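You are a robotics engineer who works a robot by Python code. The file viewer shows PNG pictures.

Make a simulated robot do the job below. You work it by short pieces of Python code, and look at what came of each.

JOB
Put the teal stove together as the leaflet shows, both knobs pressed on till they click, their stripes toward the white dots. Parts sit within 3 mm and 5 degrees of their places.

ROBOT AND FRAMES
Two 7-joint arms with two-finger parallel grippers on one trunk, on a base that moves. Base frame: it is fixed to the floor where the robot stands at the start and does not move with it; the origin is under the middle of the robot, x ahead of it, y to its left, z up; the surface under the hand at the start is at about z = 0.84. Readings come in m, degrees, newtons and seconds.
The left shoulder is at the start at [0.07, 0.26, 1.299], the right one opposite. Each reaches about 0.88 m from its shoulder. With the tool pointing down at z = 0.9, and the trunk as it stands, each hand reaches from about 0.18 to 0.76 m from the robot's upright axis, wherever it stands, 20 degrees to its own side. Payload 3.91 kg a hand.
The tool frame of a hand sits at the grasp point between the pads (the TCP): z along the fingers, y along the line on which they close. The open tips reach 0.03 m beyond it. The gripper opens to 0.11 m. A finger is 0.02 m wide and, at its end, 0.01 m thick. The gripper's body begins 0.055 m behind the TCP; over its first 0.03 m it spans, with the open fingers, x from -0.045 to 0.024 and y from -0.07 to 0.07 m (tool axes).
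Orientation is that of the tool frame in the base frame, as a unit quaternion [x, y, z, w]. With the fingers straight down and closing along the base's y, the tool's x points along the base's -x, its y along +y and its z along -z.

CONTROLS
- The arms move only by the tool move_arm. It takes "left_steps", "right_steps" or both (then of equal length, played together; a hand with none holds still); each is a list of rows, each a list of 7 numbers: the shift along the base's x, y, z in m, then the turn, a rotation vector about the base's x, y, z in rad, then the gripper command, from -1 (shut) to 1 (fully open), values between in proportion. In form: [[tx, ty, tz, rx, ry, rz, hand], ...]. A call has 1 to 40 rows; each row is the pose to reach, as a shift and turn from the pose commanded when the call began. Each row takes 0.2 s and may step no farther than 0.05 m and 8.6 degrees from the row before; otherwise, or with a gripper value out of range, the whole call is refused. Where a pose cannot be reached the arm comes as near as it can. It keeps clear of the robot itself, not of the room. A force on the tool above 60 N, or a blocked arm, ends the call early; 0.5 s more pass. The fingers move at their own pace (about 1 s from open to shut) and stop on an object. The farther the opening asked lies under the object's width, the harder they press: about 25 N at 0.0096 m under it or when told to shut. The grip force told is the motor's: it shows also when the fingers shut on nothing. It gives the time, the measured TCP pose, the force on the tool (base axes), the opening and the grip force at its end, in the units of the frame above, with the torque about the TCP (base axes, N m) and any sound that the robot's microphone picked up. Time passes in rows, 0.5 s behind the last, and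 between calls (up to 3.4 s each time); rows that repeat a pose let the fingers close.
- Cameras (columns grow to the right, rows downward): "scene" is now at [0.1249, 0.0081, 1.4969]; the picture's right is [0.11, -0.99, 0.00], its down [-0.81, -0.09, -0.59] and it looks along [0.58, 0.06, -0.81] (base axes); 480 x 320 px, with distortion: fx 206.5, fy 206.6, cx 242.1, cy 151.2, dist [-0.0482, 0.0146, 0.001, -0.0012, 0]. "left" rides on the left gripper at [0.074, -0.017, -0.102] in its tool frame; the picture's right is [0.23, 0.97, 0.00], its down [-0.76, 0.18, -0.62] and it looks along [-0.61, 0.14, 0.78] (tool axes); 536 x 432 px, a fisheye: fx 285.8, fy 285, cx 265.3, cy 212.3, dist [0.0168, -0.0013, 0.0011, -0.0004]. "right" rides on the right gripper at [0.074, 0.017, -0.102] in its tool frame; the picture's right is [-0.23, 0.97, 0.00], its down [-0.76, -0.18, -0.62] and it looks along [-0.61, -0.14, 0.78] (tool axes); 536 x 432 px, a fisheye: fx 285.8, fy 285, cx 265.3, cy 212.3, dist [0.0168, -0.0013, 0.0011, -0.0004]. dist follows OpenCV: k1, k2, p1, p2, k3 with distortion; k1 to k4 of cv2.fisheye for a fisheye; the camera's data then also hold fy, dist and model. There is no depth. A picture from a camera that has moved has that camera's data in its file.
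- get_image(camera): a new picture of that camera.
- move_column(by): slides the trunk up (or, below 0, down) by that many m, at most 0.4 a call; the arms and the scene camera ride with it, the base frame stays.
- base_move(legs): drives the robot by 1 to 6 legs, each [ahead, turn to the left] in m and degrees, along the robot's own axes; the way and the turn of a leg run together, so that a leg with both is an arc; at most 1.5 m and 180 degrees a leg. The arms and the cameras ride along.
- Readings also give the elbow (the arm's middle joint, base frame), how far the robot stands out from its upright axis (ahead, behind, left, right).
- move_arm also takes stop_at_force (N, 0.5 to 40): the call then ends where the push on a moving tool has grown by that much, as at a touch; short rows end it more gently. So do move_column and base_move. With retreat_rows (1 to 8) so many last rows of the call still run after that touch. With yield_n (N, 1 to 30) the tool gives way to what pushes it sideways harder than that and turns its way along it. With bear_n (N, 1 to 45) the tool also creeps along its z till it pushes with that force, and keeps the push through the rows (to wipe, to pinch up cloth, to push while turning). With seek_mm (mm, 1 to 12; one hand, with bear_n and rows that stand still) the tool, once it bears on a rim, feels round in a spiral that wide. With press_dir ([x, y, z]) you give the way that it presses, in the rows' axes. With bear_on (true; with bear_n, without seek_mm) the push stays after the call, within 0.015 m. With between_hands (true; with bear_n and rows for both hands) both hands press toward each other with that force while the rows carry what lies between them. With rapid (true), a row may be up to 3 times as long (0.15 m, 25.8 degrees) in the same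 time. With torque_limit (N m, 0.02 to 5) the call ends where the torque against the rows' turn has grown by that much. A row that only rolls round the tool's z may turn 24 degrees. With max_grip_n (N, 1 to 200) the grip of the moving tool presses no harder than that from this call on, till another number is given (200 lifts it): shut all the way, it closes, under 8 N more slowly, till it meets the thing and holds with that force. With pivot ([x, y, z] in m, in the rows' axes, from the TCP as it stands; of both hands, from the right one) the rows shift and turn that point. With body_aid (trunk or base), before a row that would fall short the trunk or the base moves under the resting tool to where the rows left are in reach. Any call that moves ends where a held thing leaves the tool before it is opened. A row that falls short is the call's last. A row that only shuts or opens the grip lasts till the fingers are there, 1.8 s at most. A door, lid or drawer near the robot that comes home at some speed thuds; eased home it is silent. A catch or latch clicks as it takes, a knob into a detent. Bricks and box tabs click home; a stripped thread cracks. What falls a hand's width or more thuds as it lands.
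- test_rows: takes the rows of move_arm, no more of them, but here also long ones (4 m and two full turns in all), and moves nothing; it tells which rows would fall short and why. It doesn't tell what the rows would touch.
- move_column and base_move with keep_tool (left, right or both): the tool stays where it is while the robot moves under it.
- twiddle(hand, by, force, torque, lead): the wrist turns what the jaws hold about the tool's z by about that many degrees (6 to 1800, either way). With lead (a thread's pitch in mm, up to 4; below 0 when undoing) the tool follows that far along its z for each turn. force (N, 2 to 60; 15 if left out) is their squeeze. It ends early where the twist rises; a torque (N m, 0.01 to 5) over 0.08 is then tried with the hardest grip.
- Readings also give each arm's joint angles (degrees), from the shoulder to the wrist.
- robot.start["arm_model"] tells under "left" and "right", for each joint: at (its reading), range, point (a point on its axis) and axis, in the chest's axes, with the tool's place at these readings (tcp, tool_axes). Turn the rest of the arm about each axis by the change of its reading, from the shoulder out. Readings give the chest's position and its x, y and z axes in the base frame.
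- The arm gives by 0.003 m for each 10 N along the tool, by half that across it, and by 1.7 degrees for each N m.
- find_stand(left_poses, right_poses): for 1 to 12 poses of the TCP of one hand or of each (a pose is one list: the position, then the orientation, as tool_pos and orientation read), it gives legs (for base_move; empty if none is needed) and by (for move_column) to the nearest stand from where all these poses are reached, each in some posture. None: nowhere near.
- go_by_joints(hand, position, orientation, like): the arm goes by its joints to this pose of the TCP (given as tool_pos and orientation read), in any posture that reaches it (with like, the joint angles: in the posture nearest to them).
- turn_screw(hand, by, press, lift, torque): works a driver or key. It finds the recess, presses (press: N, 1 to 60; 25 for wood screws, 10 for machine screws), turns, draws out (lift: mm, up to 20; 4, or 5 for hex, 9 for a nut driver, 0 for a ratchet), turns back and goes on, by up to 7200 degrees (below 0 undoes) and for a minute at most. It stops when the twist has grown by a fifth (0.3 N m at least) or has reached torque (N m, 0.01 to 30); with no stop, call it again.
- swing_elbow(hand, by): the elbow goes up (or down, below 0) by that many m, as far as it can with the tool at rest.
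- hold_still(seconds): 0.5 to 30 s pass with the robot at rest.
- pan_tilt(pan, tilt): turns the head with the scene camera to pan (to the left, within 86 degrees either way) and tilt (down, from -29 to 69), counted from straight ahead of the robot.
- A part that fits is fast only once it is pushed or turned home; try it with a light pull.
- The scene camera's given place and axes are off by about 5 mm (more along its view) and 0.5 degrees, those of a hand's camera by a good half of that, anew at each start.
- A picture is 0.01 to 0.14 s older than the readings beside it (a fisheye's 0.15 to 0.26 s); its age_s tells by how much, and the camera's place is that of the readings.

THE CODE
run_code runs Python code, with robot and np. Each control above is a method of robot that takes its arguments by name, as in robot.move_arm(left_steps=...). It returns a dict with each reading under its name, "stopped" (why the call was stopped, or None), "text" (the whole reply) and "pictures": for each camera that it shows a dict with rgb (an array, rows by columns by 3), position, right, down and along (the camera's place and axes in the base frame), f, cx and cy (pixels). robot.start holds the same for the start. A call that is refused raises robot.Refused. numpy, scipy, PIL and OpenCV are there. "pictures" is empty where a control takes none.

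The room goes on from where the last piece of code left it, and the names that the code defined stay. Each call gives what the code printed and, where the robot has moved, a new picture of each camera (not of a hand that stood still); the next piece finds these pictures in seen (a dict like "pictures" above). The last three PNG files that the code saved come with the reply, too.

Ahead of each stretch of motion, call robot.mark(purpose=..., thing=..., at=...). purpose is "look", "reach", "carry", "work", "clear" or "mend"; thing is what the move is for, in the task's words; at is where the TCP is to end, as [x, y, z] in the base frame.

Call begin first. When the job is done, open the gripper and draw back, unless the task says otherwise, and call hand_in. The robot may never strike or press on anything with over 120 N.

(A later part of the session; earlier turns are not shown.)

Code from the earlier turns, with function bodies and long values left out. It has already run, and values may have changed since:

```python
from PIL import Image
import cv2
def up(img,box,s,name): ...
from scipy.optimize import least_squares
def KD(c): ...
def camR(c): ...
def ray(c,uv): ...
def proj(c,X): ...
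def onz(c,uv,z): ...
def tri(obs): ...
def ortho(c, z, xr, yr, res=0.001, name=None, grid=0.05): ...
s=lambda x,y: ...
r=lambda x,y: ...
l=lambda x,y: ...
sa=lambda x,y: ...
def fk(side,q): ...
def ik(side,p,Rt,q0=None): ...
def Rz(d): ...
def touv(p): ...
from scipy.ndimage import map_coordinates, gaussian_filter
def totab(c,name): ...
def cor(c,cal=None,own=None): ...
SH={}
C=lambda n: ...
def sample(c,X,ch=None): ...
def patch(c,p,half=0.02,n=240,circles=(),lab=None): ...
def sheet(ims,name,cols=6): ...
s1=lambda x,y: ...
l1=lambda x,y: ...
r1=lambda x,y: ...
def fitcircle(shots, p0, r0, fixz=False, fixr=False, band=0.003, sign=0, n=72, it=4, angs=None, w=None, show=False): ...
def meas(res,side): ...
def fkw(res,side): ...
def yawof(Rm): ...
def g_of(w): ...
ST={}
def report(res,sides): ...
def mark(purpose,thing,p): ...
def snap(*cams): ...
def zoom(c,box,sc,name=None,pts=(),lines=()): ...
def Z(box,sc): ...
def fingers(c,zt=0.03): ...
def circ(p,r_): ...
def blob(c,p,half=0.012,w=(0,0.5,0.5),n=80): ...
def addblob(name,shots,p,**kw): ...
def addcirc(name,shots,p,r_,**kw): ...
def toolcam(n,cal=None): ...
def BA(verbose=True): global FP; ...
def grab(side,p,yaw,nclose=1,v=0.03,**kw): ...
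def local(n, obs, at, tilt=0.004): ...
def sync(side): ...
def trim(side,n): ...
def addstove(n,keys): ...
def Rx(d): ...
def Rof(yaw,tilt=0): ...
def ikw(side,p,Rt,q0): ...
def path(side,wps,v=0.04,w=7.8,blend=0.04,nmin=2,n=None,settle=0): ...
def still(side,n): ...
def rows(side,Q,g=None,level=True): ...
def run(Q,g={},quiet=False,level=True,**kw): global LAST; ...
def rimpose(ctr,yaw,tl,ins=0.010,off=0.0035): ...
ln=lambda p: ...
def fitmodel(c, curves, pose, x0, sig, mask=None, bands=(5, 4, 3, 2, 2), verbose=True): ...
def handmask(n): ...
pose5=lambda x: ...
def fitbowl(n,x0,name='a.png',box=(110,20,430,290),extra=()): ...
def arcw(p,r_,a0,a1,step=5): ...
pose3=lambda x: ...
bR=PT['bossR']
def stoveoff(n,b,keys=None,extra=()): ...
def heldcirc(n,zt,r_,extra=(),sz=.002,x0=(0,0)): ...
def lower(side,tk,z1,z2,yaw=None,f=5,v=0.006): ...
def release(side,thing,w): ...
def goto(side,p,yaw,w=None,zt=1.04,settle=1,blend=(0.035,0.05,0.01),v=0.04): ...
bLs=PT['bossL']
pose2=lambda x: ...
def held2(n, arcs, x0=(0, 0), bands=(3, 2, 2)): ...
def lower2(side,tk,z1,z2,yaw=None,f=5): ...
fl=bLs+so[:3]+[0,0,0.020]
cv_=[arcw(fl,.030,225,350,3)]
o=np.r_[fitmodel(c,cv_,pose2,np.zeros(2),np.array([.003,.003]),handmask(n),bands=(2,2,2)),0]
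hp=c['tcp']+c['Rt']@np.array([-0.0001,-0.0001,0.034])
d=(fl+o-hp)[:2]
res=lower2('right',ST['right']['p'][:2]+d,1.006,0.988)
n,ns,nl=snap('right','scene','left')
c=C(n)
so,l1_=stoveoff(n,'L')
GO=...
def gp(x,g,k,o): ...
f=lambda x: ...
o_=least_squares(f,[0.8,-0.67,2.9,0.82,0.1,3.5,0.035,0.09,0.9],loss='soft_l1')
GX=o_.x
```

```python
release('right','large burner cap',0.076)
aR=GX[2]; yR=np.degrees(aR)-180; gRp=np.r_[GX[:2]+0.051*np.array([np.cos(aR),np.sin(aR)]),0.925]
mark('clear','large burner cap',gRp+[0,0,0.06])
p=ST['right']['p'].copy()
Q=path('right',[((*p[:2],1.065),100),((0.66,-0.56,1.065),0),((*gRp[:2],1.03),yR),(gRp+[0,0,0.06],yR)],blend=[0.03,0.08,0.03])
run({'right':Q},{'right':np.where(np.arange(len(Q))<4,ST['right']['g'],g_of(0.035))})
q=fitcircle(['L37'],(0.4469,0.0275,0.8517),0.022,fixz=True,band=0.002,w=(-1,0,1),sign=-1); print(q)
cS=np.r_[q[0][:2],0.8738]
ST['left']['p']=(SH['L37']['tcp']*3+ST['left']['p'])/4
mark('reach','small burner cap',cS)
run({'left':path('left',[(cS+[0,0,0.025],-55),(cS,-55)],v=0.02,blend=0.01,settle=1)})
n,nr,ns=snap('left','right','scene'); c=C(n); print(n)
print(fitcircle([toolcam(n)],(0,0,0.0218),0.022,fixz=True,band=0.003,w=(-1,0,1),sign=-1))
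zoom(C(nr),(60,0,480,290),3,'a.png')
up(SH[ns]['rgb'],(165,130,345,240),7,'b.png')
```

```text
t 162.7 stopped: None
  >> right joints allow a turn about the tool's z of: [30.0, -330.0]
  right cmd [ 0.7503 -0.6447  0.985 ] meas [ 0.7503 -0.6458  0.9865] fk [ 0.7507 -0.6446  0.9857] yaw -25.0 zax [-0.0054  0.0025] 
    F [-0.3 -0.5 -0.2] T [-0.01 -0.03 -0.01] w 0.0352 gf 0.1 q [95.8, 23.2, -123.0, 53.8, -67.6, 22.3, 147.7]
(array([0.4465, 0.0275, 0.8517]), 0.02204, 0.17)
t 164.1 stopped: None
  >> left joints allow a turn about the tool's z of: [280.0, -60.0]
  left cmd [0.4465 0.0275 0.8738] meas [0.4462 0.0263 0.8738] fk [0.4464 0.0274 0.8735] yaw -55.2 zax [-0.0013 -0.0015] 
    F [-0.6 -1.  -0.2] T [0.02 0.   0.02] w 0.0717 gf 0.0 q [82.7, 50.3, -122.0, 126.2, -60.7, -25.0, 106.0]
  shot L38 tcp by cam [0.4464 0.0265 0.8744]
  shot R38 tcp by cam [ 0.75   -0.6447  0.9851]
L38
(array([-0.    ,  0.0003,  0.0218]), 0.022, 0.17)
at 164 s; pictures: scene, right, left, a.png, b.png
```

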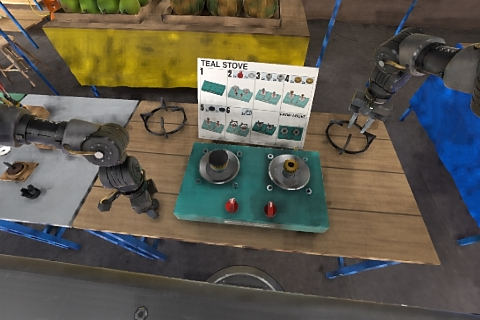

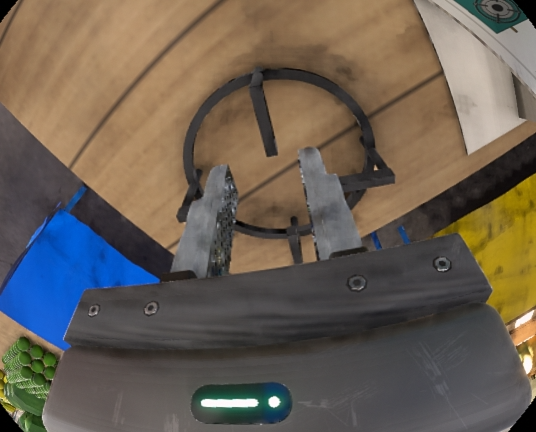

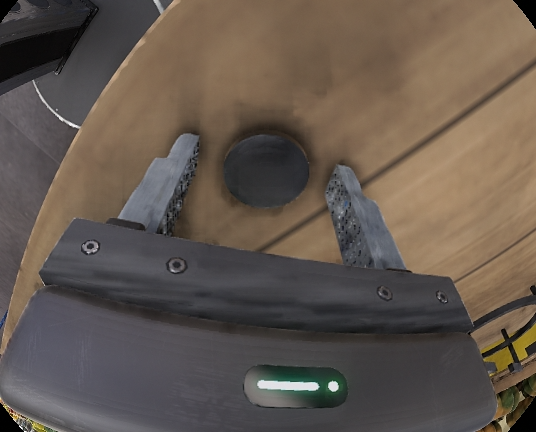

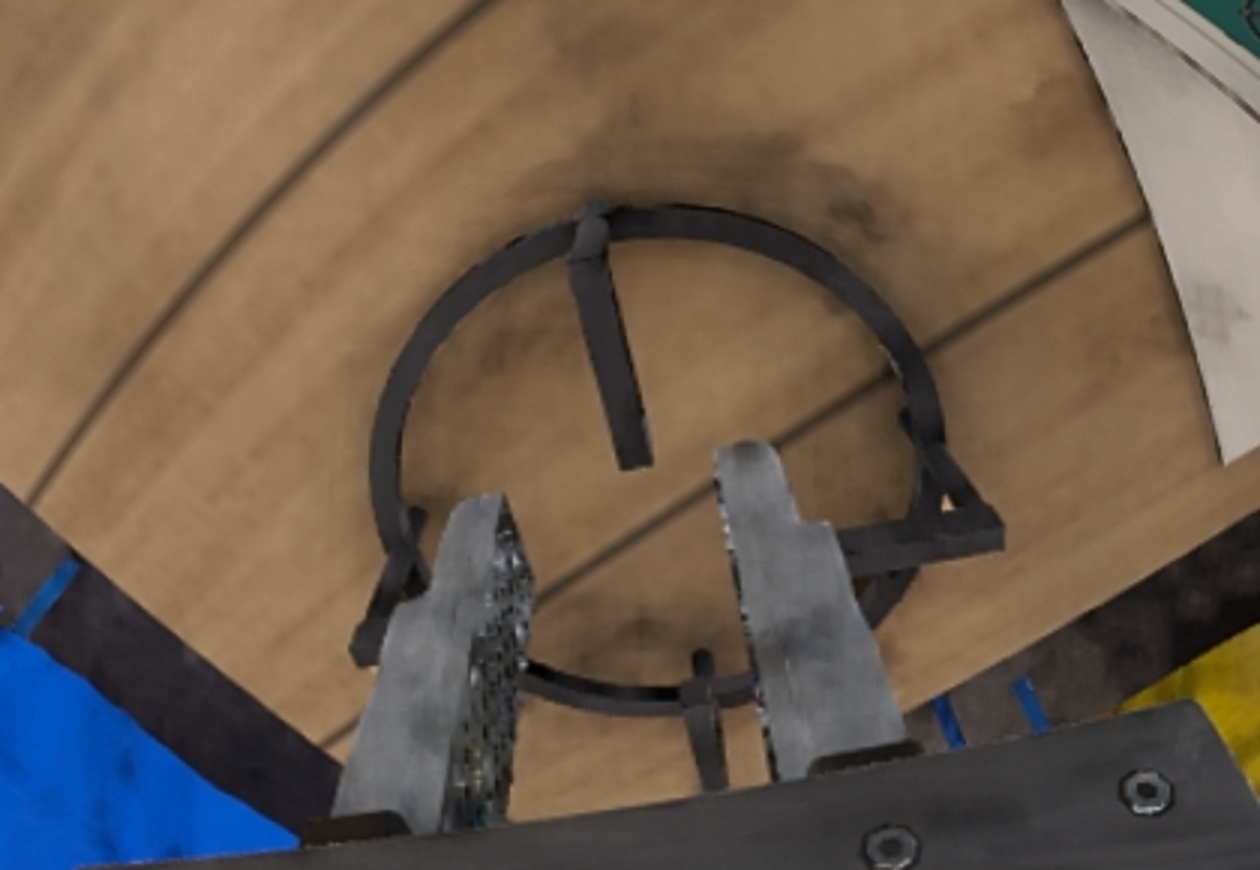

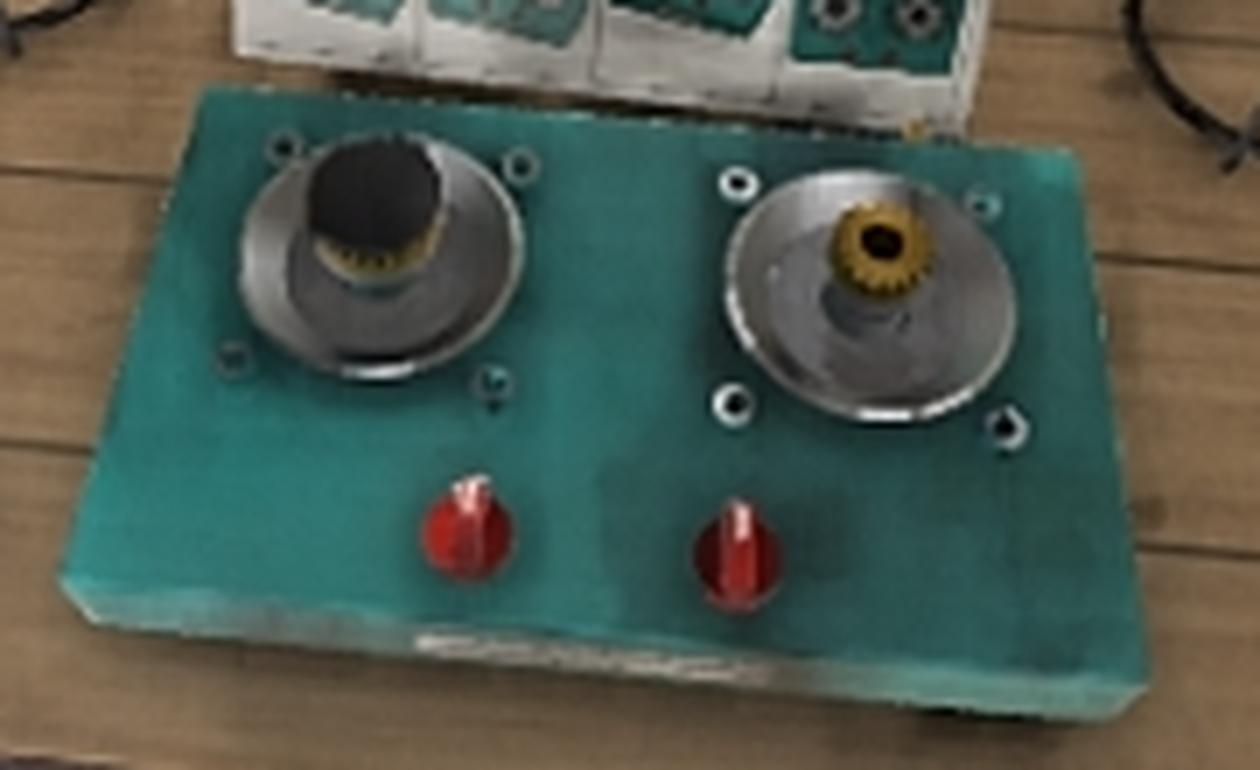

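```python
trim('left','L38')
res=run({'left':still('left',2)},{'left':-1.0})
assert 0.040<res['left_gripper_width']<0.046
mark('carry','small burner cap',np.r_[bR[:2],0.995])
run({'left':path('left',[((*ST['left']['p'][:2],1.065),-55),((*bR[:2],1.065),-55),((*bR[:2],1.04),-55)],blend=[0.05,0.04],settle=2)})
n,ns=snap('left','scene'); c=C(n); print(n)
so,l1_=stoveoff(n,'R')
q=fitcircle([toolcam(n)],(0,0,0.0218),0.022,fixz=True,band=0.0012,angs=[(-70,70,110,250)]); print(q)
fl=bR+so[:3]+[0,0,0.020]; cv_=[arcw(fl,.022,70,205,3)]
o=np.r_[fitmodel(c,cv_,pose2,np.zeros(2),np.array([.003,.003]),handmask(n),bands=(2,2,2)),0]; print('crown off',o)
hp=c['tcp']+c['Rt']@np.r_[q[0][:2],0.034]; d=(fl+o-hp)[:2]; print(d)
zoom(c,(130,0,406,240),5,'a.png',lines=l1_+[cv_[0]+o,circ(q[0],q[1])@c['Rt'].T+c['tcp']])
```

```text
t 165.5 stopped: None
  >> left joints allow a turn about the tool's z of: [280.0, -60.0]
  left cmd [0.4464 0.0269 0.8739] meas [0.4458 0.0261 0.8737] fk [0.4461 0.027  0.8737] yaw -55.2 zax [-0.0013 -0.0015] 
    F [-0.7 -0.3 -0.1] T [ 0.   -0.04 -0.01] w 0.0424 gf 24.8 q [82.7, 50.3, -122.0, 126.3, -60.7, -25.1, 106.1]
t 170.2 stopped: None
  >> left joints allow a turn about the tool's z of: [60.0, -40.0]
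  left cmd [ 0.57   -0.4076  1.04  ] meas [ 0.5707 -0.4096  1.0395] fk [ 0.5712 -0.4078  1.0393] yaw -55.2 zax [0. 0.] 
    F [-1.5  0.8 -0.2] T [ 0.04 -0.03  0.03] w 0.0424 gf 24.9 q [107.8, -19.2, -116.6, 78.2, -61.0, 22.8, 134.8]
  shot L39 tcp by cam [ 0.5718 -0.4096  1.0403]
L39
  fit n 245 med px 0.22
stove off mm [ 0.88 -0.35  0.38] yaw -0.16
(array([ 0.0003, -0.0003,  0.0218]), 0.0219, 0.08)
  fit n 32 med px 0.51
crown off [0.0004 0.0015 0.    ]
[0.0005 0.003 ]
at 170 s; pictures: scene, left, a.png
```

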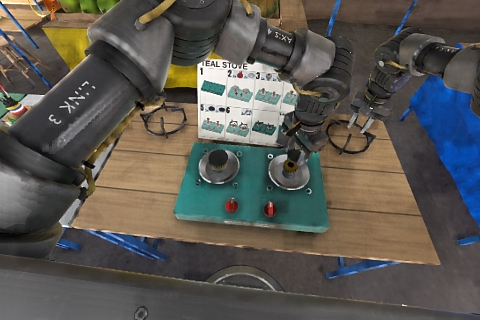

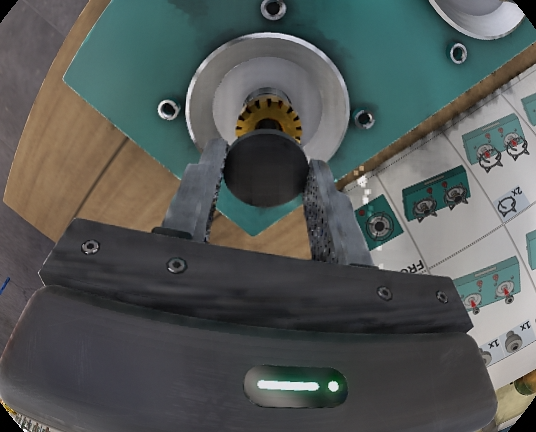

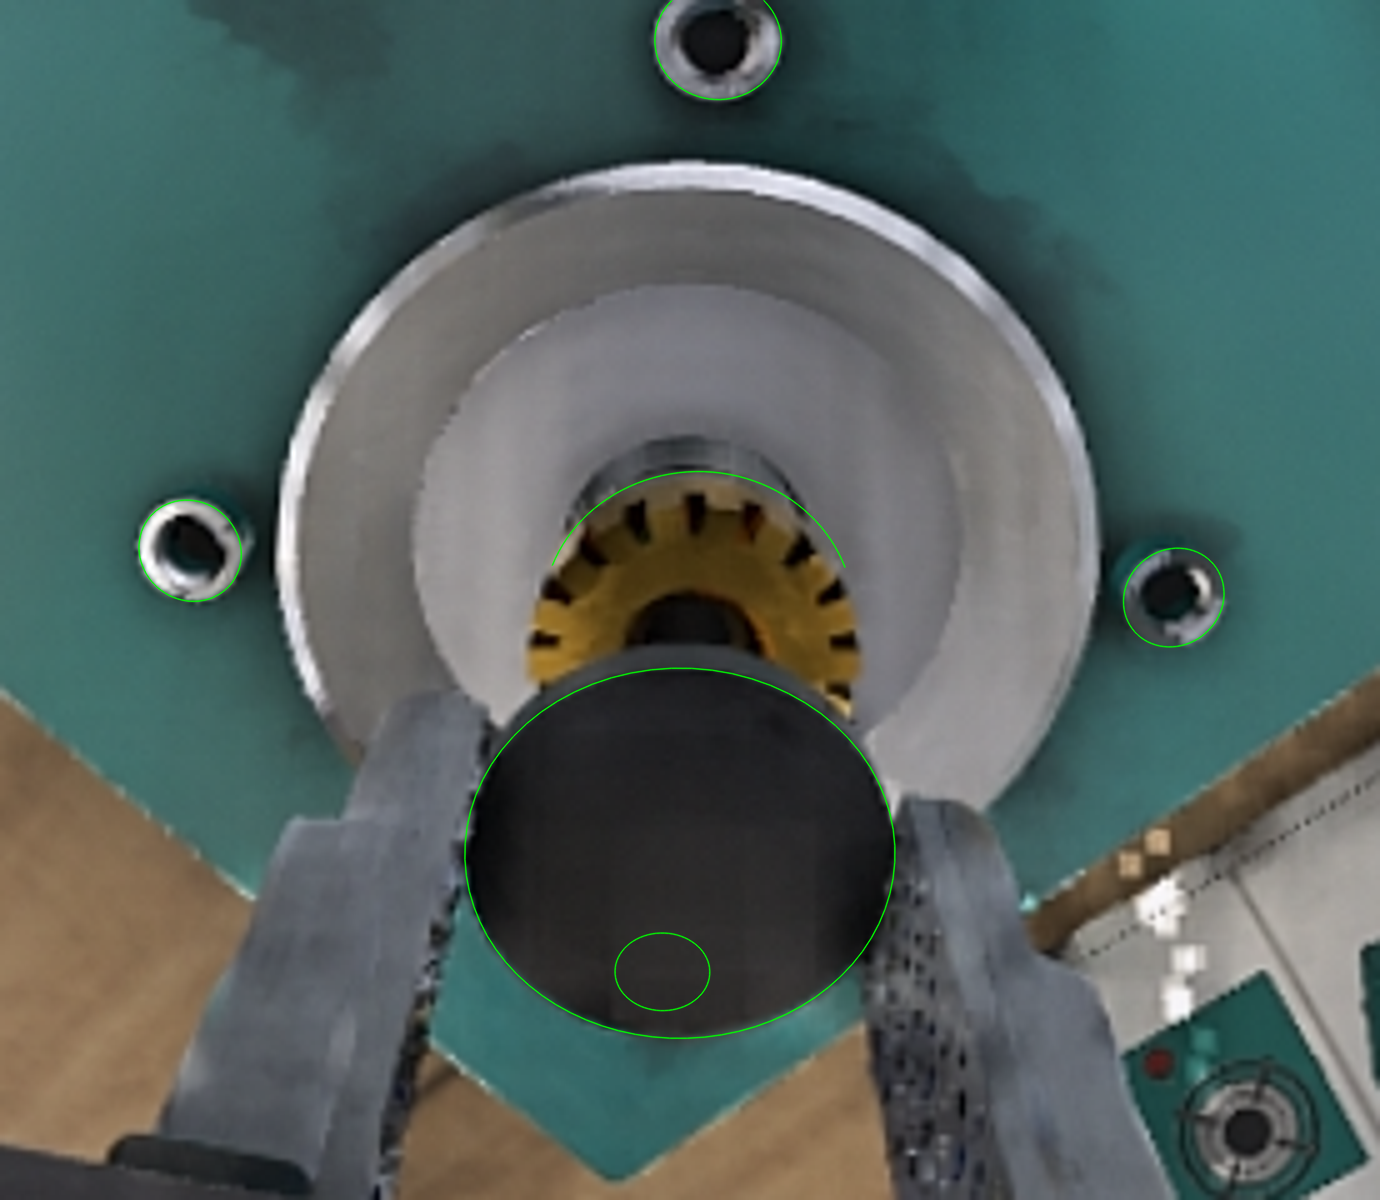

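```python
tp_=fl+[0,0,0.0142]
cv_=[arcw(tp_,.022,35,70,3),arcw(tp_,.022,205,235,3),arcw(tp_,.0102,70,205,5)]
cy=dict(c); y_=np.clip(c['rgb'].astype(float)@[1,0.3,-1.3]*2+40,0,255); cy['rgb']=np.dstack([y_]*3)
o=np.r_[fitmodel(cy,cv_,pose2,np.zeros(2),np.array([.003,.003]),None,bands=(2,2,2)),0]; print('crown off',o)
zoom(c,(220,80,320,160),10,'b.png',lines=[k+o for k in cv_])
d=(fl+o-hp)[:2]; print(d); assert np.linalg.norm(o)<0.0015
res=lower2('left',ST['left']['p'][:2]+d,1.006,0.988)
n,ns=snap('left','scene'); c=C(n); print(n)
so,l1_=stoveoff(n,'R')
print(bR+so[:3]+o+[0,0,0.0345]-(c['tcp']+c['Rt']@np.r_[q[0][:2],0.029]))
print(fitcircle([toolcam(n)],(0,0,0.0218),0.022,fixz=True,band=0.0012,angs=[(-70,70,110,250)]))
zoom(c,(100,0,436,290),4,'a.png',lines=l1_)
```

```text
fit n 51 med px 0.30
crown off [0.0006 0.0002 0.    ]
[0.0007 0.0017]
t 173.3 stopped: stopped in row 7 (left hand): the force on the tool changed by as much as was asked; the commanded pose now lies on the row's line, as far along as the tool got
  >> left joints allow a turn about the tool's z of: [70.0, -50.0]
  >> stopped in row 7 (left hand): the force on the tool changed by as much as was asked; the commanded pose now lies on the row's line, as far along as the tool got
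  left cmd [ 0.5715 -0.4064  0.9966] meas [ 0.5728 -0.4062  0.9964] fk [ 0.5701 -0.407   0.9963] yaw -55.2 zax [0. 0.] 
    F [0.7 0.1 0.6] T [0.03 0.02 0.01] w 0.0424 gf 25.0 q [101.5, -19.5, -117.6, 75.9, -61.6, 17.9, 132.7]
  shot L40 tcp by cam [ 0.5704 -0.4068  0.997 ]
L40
  fit n 292 med px 0.23
stove off mm [0.45 0.74 0.88] yaw -0.10
[-0.0001 -0.0003 -0.0012]
(array([ 0.0006, -0.0002,  0.0218]), 0.02187, 0.14)
at 173 s; pictures: scene, left, b.png, a.png
```

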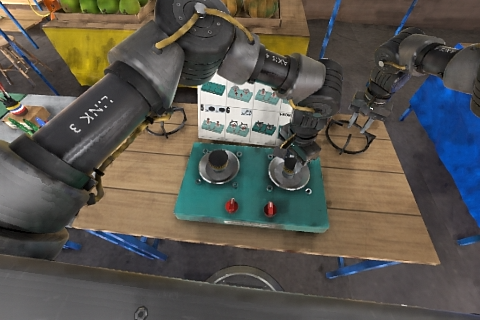

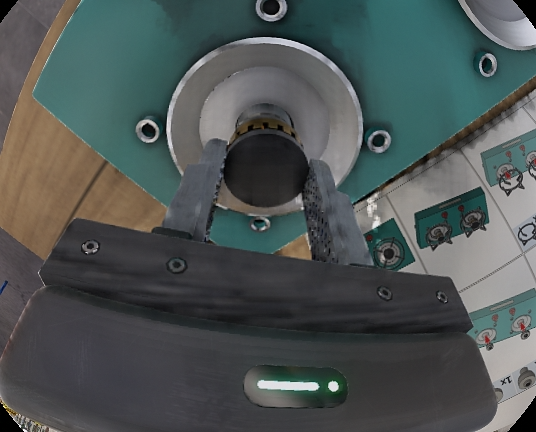

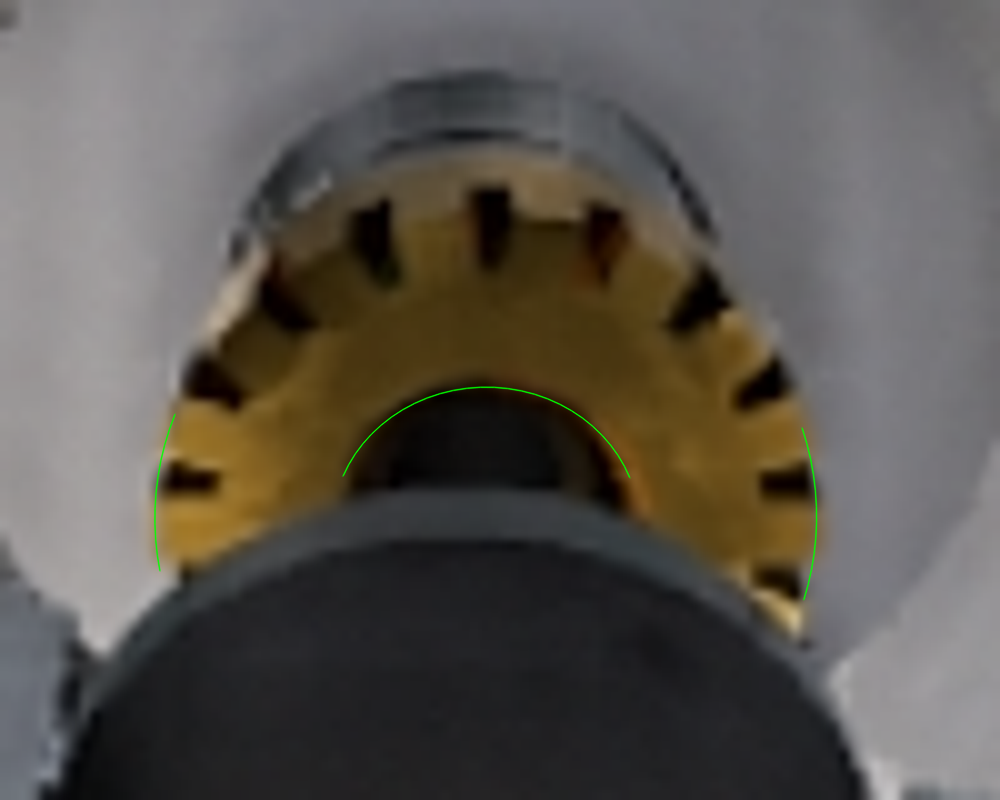

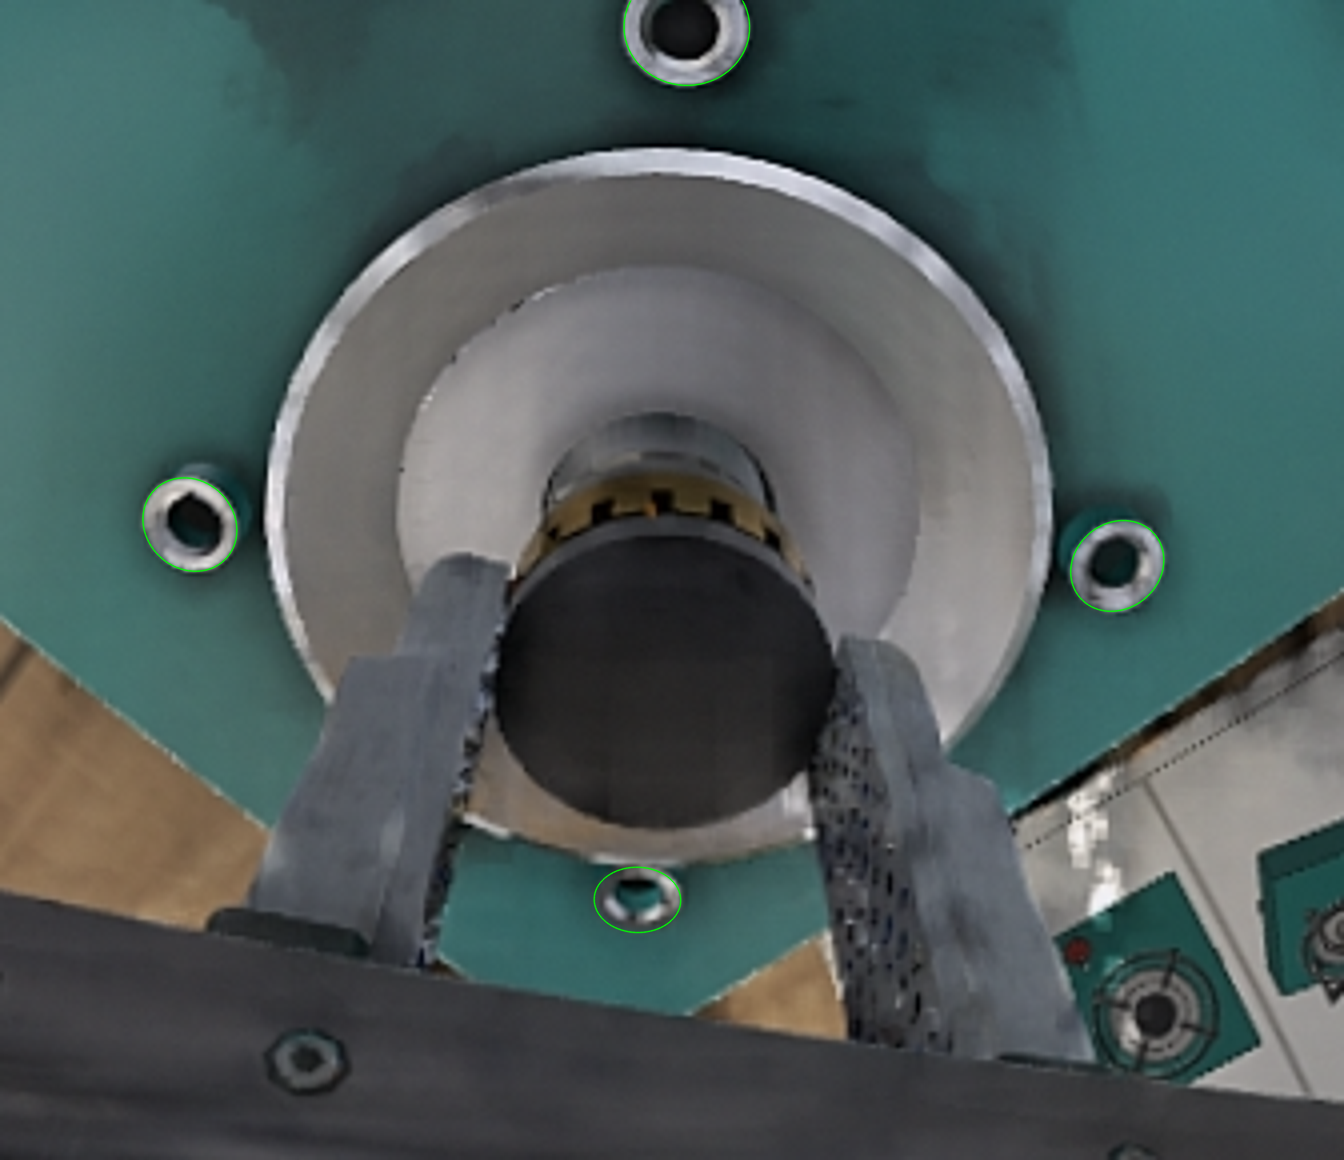

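```python
release('left','small burner cap',0.06)
aL=GX[5]; yL=np.degrees(aL)-180; gLp=np.r_[GX[3:5]+0.051*np.array([np.cos(aL),np.sin(aL)]),0.925]
mark('reach','left grate',gLp)
p=ST['left']['p'].copy()
Q=path('left',[((*p[:2],1.065),-55),((0.66,-0.01,1.065),5),((*gLp[:2],1.03),yL),(gLp+[0,0,0.06],yL)],blend=[0.03,0.08,0.03],settle=2)
run({'left':Q},{'left':np.where(np.arange(len(Q))<4,ST['left']['g'],g_of(0.035))})
nl,nr,ns=snap('left','right','scene'); print(nl)
def seg(a,b,n=14): return np.linspace(np.array(a,float),np.array(b,float),n)
GP=dict(ro=0.0875,ri=0.0785,z0=0.019,z1=0.027,zt=0.071,hw=0.004,rin=0.038,rout=0.087,bh=0.012,rl=0.004)
def wire(P=GP):
    o=[circ((0,0,P['z1']),P['ro']),circ((0,0,P['z1']),P['ri'])]
    for k in range(4):
        M=Rz(90*k); h=P['hw']
        o.append(np.array([[P['rin'],h,P['zt']],[P['rout'],h,P['zt']],[P['rout'],-h,P['zt']],[P['rin'],-h,P['zt']],[P['rin'],h,P['zt']]])@M.T)
        o.append(circ((0.083,0,0),P['rl'])@M.T)
    return o
for n,x,nm in((nr,GX[:3],'a.png'),(nl,GX[3:6],'b.png')):
    c=dict(C(n)); c['rgb']=(255*(c['rgb']/255.)**0.6).astype(np.uint8)
    zoom(c,(125,50,410,255),5,nm,lines=[k@Rz(np.degrees(x[2])).T+[x[0],x[1],0.839] for k in wire()])
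up(SH[ns]['rgb'],(165,130,345,240),7,'c.png')
```

```text
t 178.0 stopped: None
  >> left joints allow a turn about the tool's z of: [320.0, -50.0]
  left cmd [0.768  0.0799 0.985 ] meas [0.7669 0.0808 0.9855] fk [0.7665 0.0801 0.9851] yaw 18.8 zax [0.0021 0.0019] 
    F [ 0.  -0.1 -0.4] T [ 0.02  0.02 -0.01] w 0.0356 gf 0.0 q [95.1, 23.2, -127.4, 46.3, -66.1, 27.2, 136.9]
  shot L41 tcp by cam [0.7682 0.08   0.9862]
  shot R41 tcp by cam [ 0.7494 -0.646   0.9858]
L41
at 178 s; pictures: scene, left, a.png, b.png, c.png
```

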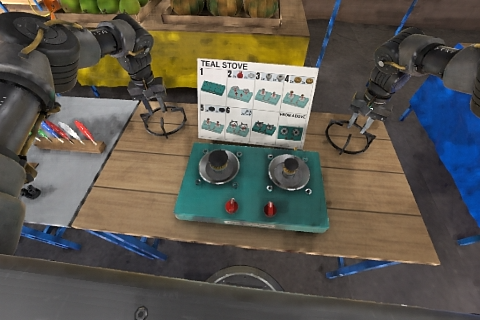

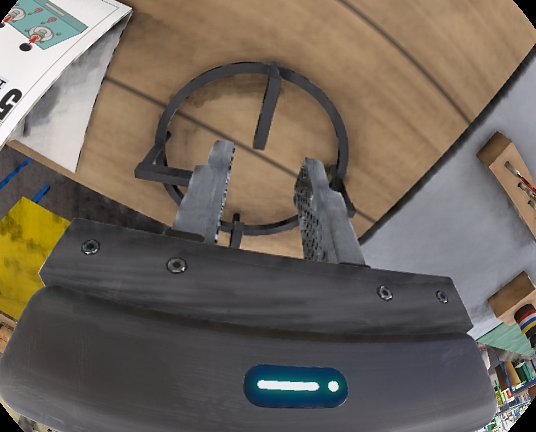

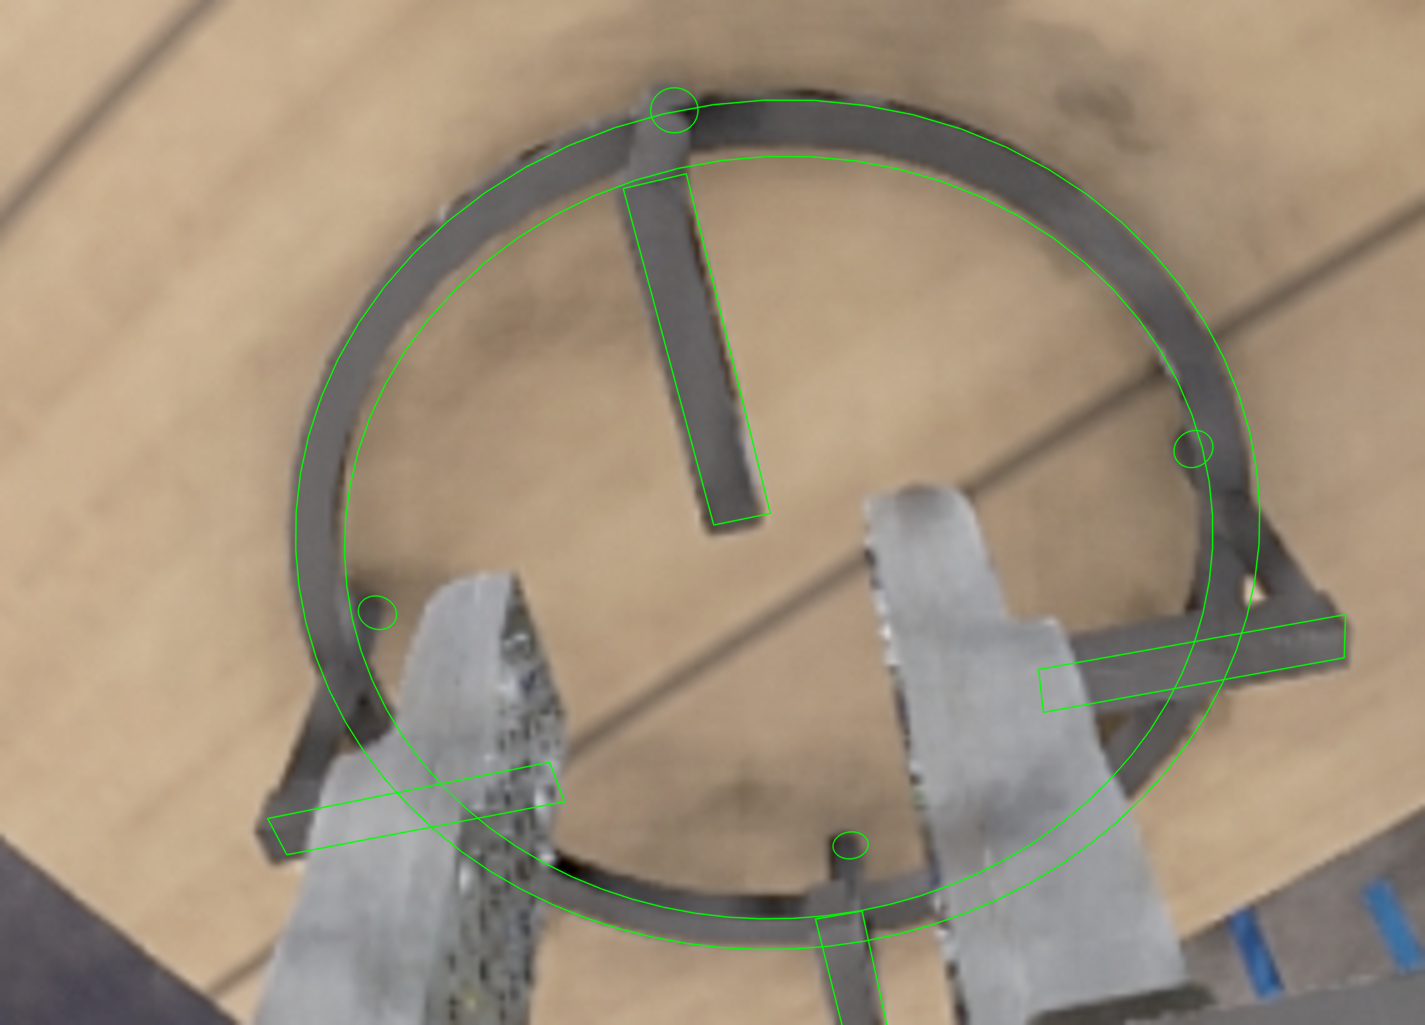

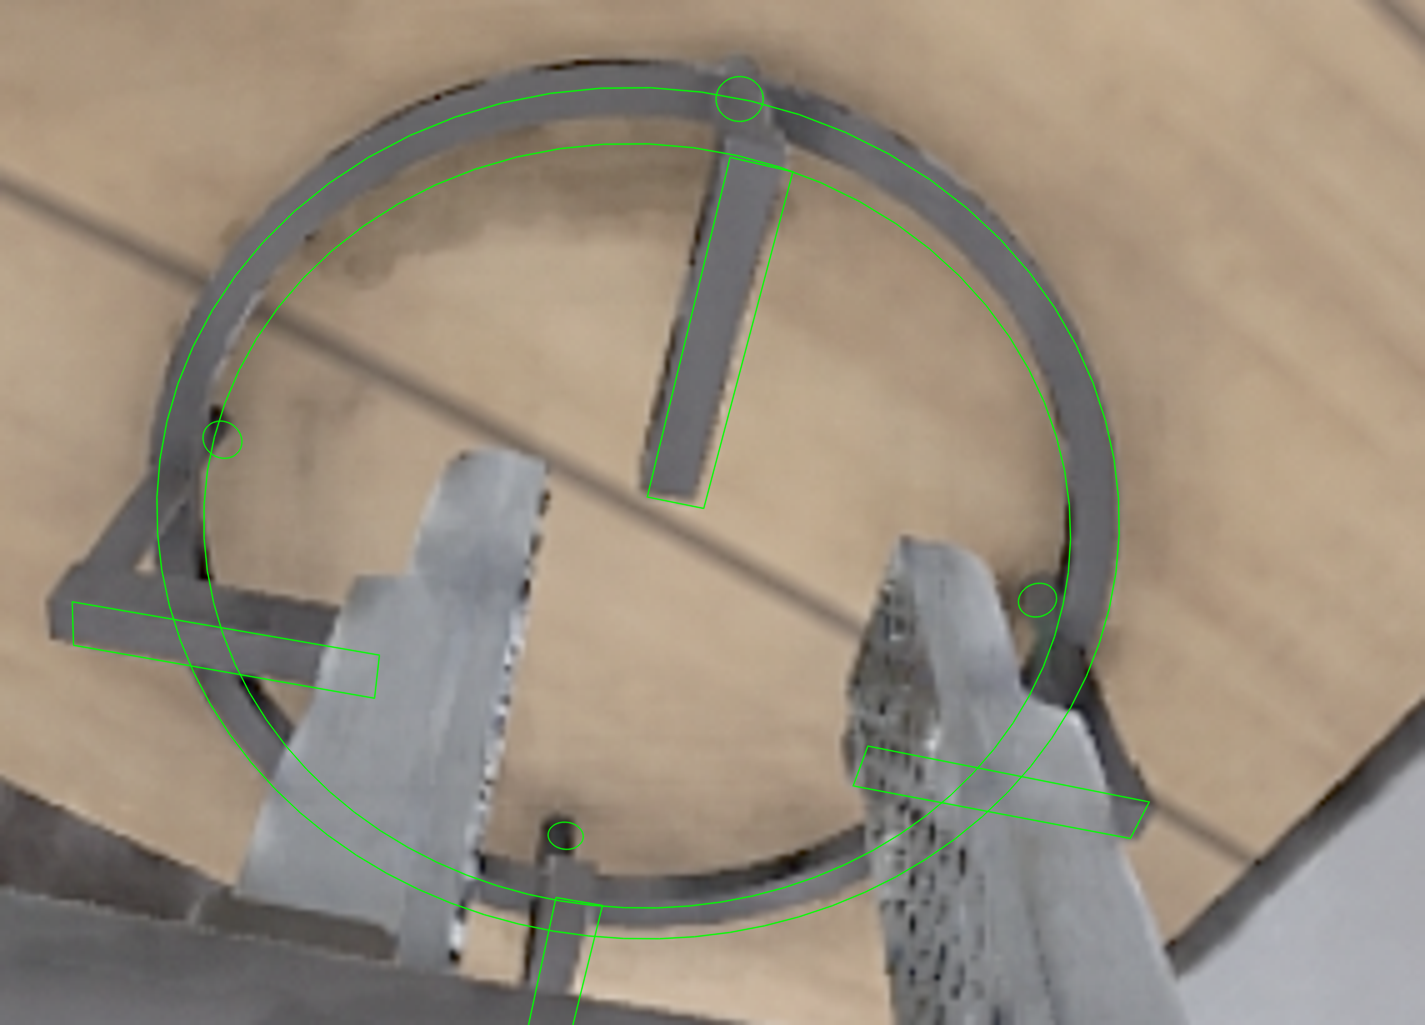

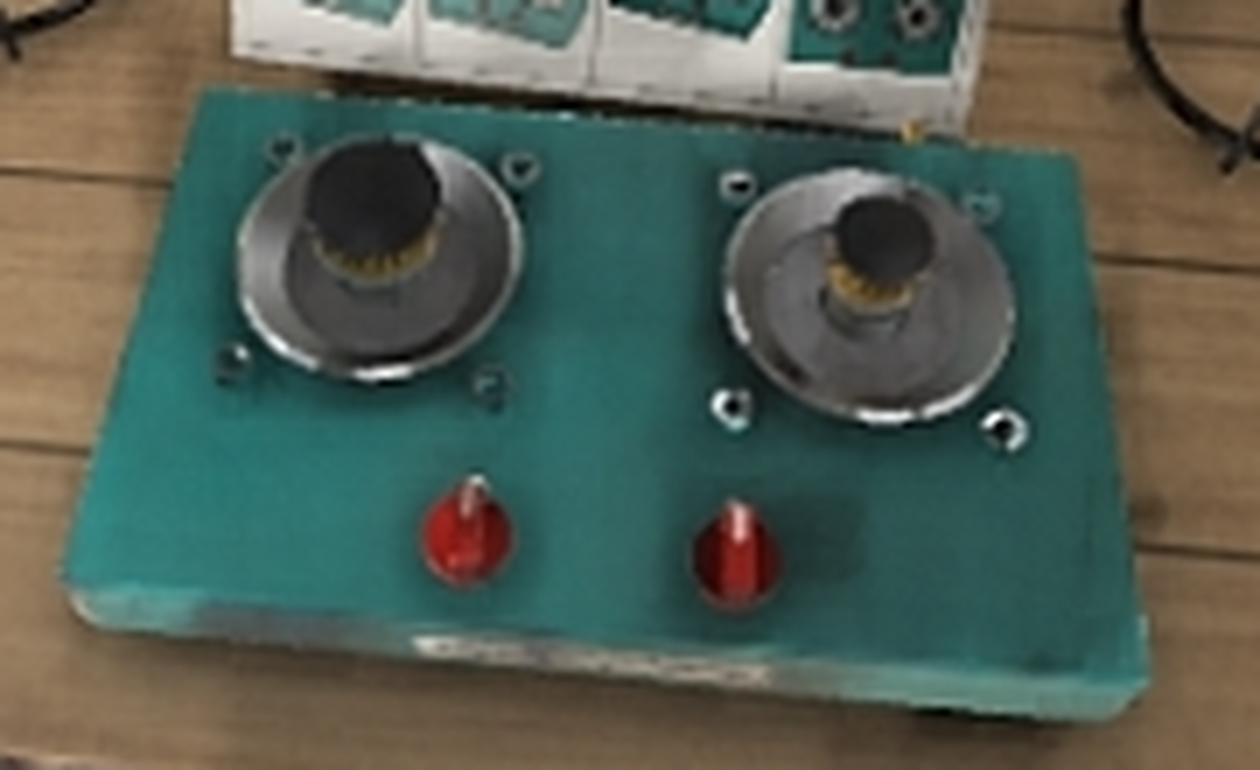

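```python
GK=['ro','ri','z0','z1','zt','hw','rin','rout','bh','rl','rp']
G0=np.array([.087,.079,.018,.025,.072,.0038,.038,.087,.012,.0035,.004])
def gedges(g,cl):
    ro,ri,z0,z1,zt,hw,rin,rout,bh,rl,rp=g; o=[]
    for r_ in(ro,ri):
        for z in(z0,z1): o.append(arcw((0,0,z),r_,0,357,3))
    for k in range(4):
        M=Rz(90*k).T
        for y in(hw,-hw):
            for z in(zt,zt-bh): o.append(seg((rin+.002,y,z),(rout-.002,y,z),14)@M)
            for x in(rin,rout): o.append(seg((x,y,zt-.002),(x,y,zt-bh+.002),4)@M)
        for x in(rin,rout):
            for z in(zt,zt-bh): o.append(seg((x,hw-.001,z),(x,-hw+.001,z),4)@M)
        cc=np.array([.083,0,0])@M; dv=(cl-cc)[:2]; dv/=np.linalg.norm(dv); t=np.array([-dv[1],dv[0],0])
        for sg in(1,-1):
            o.append(seg(cc+sg*rl*t+[0,0,.002],cc+sg*rl*t+[0,0,z0],8)); o.append(seg(cc+sg*rp*t+[0,0,z1],cc+sg*rp*t+[0,0,zt-bh],12))
    return o
def gmask(c,g,Rm,t,ss=3):
    ro,ri,z0,z1,zt,hw,rin,rout,bh,rl,rp=g; H_,W_=c['rgb'].shape[:2]; m=np.zeros((H_*ss,W_*ss),np.uint8); prim=[]
    for a in range(0,360,5): prim.append(np.vstack([arcw((0,0,z),r_,a,a+5,5) for r_ in(ro,ri) for z in(z0,z1)]))
    for k in range(4):
        M=Rz(90*k).T; xs=np.linspace(rin,rout,4)
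        for i in range(3): prim.append(np.array([[x,y,z] for x in xs[i:i+2] for y in(hw,-hw) for z in(zt,zt-bh)])@M)
        prim.append(np.vstack([circ((.083,0,z),rl)[::4] for z in(0,z0)])@M); prim.append(np.vstack([circ((.083,0,z),rp)[::4] for z in(z1,zt-bh)])@M)
    for P_ in prim: cv2.fillConvexPoly(m,cv2.convexHull((((proj(c,P_@Rm.T+t)+.5)*ss-.5)*16).round().astype(np.int32)),1,cv2.LINE_8,4)
    return m
def gmatch(c,g,Rm,t,hm,bd):
    cl=Rm.T@(c['position']-t); E=gedges(g,cl); m=gmask(c,g,Rm,t); H_,W_=c['rgb'].shape[:2]
    UV=[proj(c,e@Rm.T+t) for e in E]; tg=np.vstack([np.gradient(u,axis=0) for u in UV]); uv=np.vstack(UV)
    nr=np.c_[-tg[:,1],tg[:,0]]; nr/=np.linalg.norm(nr,axis=1)[:,None]+1e-9
    at=lambda q:map_coordinates(m,[(q[:,1]+.5)*3-.5,(q[:,0]+.5)*3-.5],order=0,mode='nearest')
    a,b=at(uv+nr*0.8),at(uv-nr*0.8); ok=a!=b; nr[a>b]*=-1
    ok&=(at(uv+nr*2.5)==0)&(at(uv-nr*2)==1)&(uv[:,0]>4)&(uv[:,1]>4)&(uv[:,0]<W_-5)&(uv[:,1]<H_-5)
    if hm is not None: ok&=~hm[np.clip(uv[:,1].round().astype(int),0,H_-1),np.clip(uv[:,0].round().astype(int),0,W_-1)]
    idx=np.where(ok)[0]; ts=np.linspace(-bd,bd,10*bd+1); S_=uv[idx,None]+nr[idx,None]*ts[None,:,None]
    im=gaussian_filter(c['rgb'].astype(float),(0.5,0.5,0))
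    I=np.stack([map_coordinates(im[...,k],[S_[...,1],S_[...,0]],order=3,mode='nearest') for k in range(3)],-1)
    gr=np.linalg.norm(np.gradient(I,axis=1),axis=2); i=gr.argmax(1); k=(i>0)&(i<len(ts)-1)&(gr.max(1)>1.5)
    return cl,idx[k],nr[idx[k]],S_[np.arange(len(i)),i][k]
def gdraw(c,g,Rm,t,box,sc,name=None,lines=()):
    c=dict(c); c['rgb']=(255*(c['rgb']/255.)**0.7).astype(np.uint8); im=zoom(c,box,sc,lines=lines)
    cs,_=cv2.findContours(gmask(c,g,Rm,t,sc)[box[1]*sc:box[3]*sc,box[0]*sc:box[2]*sc].copy(),cv2.RETR_LIST,cv2.CHAIN_APPROX_NONE)
    cv2.drawContours(im,cs,-1,(255,0,255),1)
    if name: Image.fromarray(im).save(name)
    return im
views=[('R41',0),('R1',0),('L41',1),('L1',1),('L0',1),('L28',1),('R37',1),('L24',1)]
HM={n:handmask(n) for n,_ in views}; CS={n:C(n) for n,_ in views}
x=np.r_[GX[:6]+[-0.001,-0.001,0,-0.002,-0.002,0],G0,np.zeros(3*len(views))]; x00=x.copy()
ps=lambda x,k,j:(Rz(np.degrees(x[3*k+2])),np.r_[x[3*k:3*k+2],0.8392]+x[17+3*j:20+3*j])
for bd in(4,3,2,2,2):
    M=[gmatch(CS[n],x[6:17],*ps(x,k,j),HM[n],bd) for j,(n,k) in enumerate(views)]
    def f(x,raw=False):
        o=[]
        for j,(n,k) in enumerate(views):
            cl,idx,nr_,E=M[j]; Rm,t=ps(x,k,j)
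            o.append(((proj(CS[n],np.vstack(gedges(x[6:17],cl))[idx]@Rm.T+t)-E)*nr_).sum(1))
        if raw: return o
        o=np.concatenate(o); o=np.sign(o)*np.sqrt(np.log1p((o/0.5)**2))
        return np.r_[o,(x[6:17]-G0)/0.003,x[17:]/0.0003]
    x=least_squares(f,x,x_scale=0.001,max_nfev=6).x
print([(n,len(e),round(float(np.median(np.abs(e))),2)) for (n,_),e in zip(views,f(x,True))])
GS=x[6:17].copy(); print(dict(zip(GK,np.round(GS*1000,1).tolist()))); print(x[:6],np.degrees(x[[2,5]])); print(np.round(x[17:].reshape(-1,3)*1000,1))
gR41=ps(x,0,0); gL41=ps(x,1,2); aR,aL=x[2],x[5]
gdraw(CS['R41'],GS,*gR41,(125,50,410,255),5,'a.png'); gdraw(CS['L28'],GS,*ps(x,1,5),(446,245,536,335),9,'b.png')
```

```text
[('R41', 292, 0.2), ('R1', 498, 0.2), ('L41', 268, 0.2), ('L1', 400, 0.2), ('L0', 339, 0.2), ('L28', 223, 0.2), ('R37', 68, 0.2), ('L24', 120, 0.2)]
{'ro': 86.9, 'ri': 78.7, 'z0': 21.4, 'z1': 28.9, 'zt': 76.5, 'hw': 3.9, 'rin': 37.1, 'rout': 86.7, 'bh': 10.8, 'rl': 3.8, 'rp': 4.0}
[ 0.7948 -0.6658  2.7055  0.8135  0.0939  3.4681] [155.0113 198.709 ]
[[-0.1 -0.5 -0.7]
 [ 0.1  0.5 -0.6]
 [-0.6 -0.7  0.2]
 [-0.  -0.5  0. ]
 [-0.2  0.2  0.2]
 [-0.3  1.6  0.2]
 [-0.1 -0.4 -0.6]
 [ 1.3 -0.2  1.4]]
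at 178 s; pictures: a.png, b.png
```

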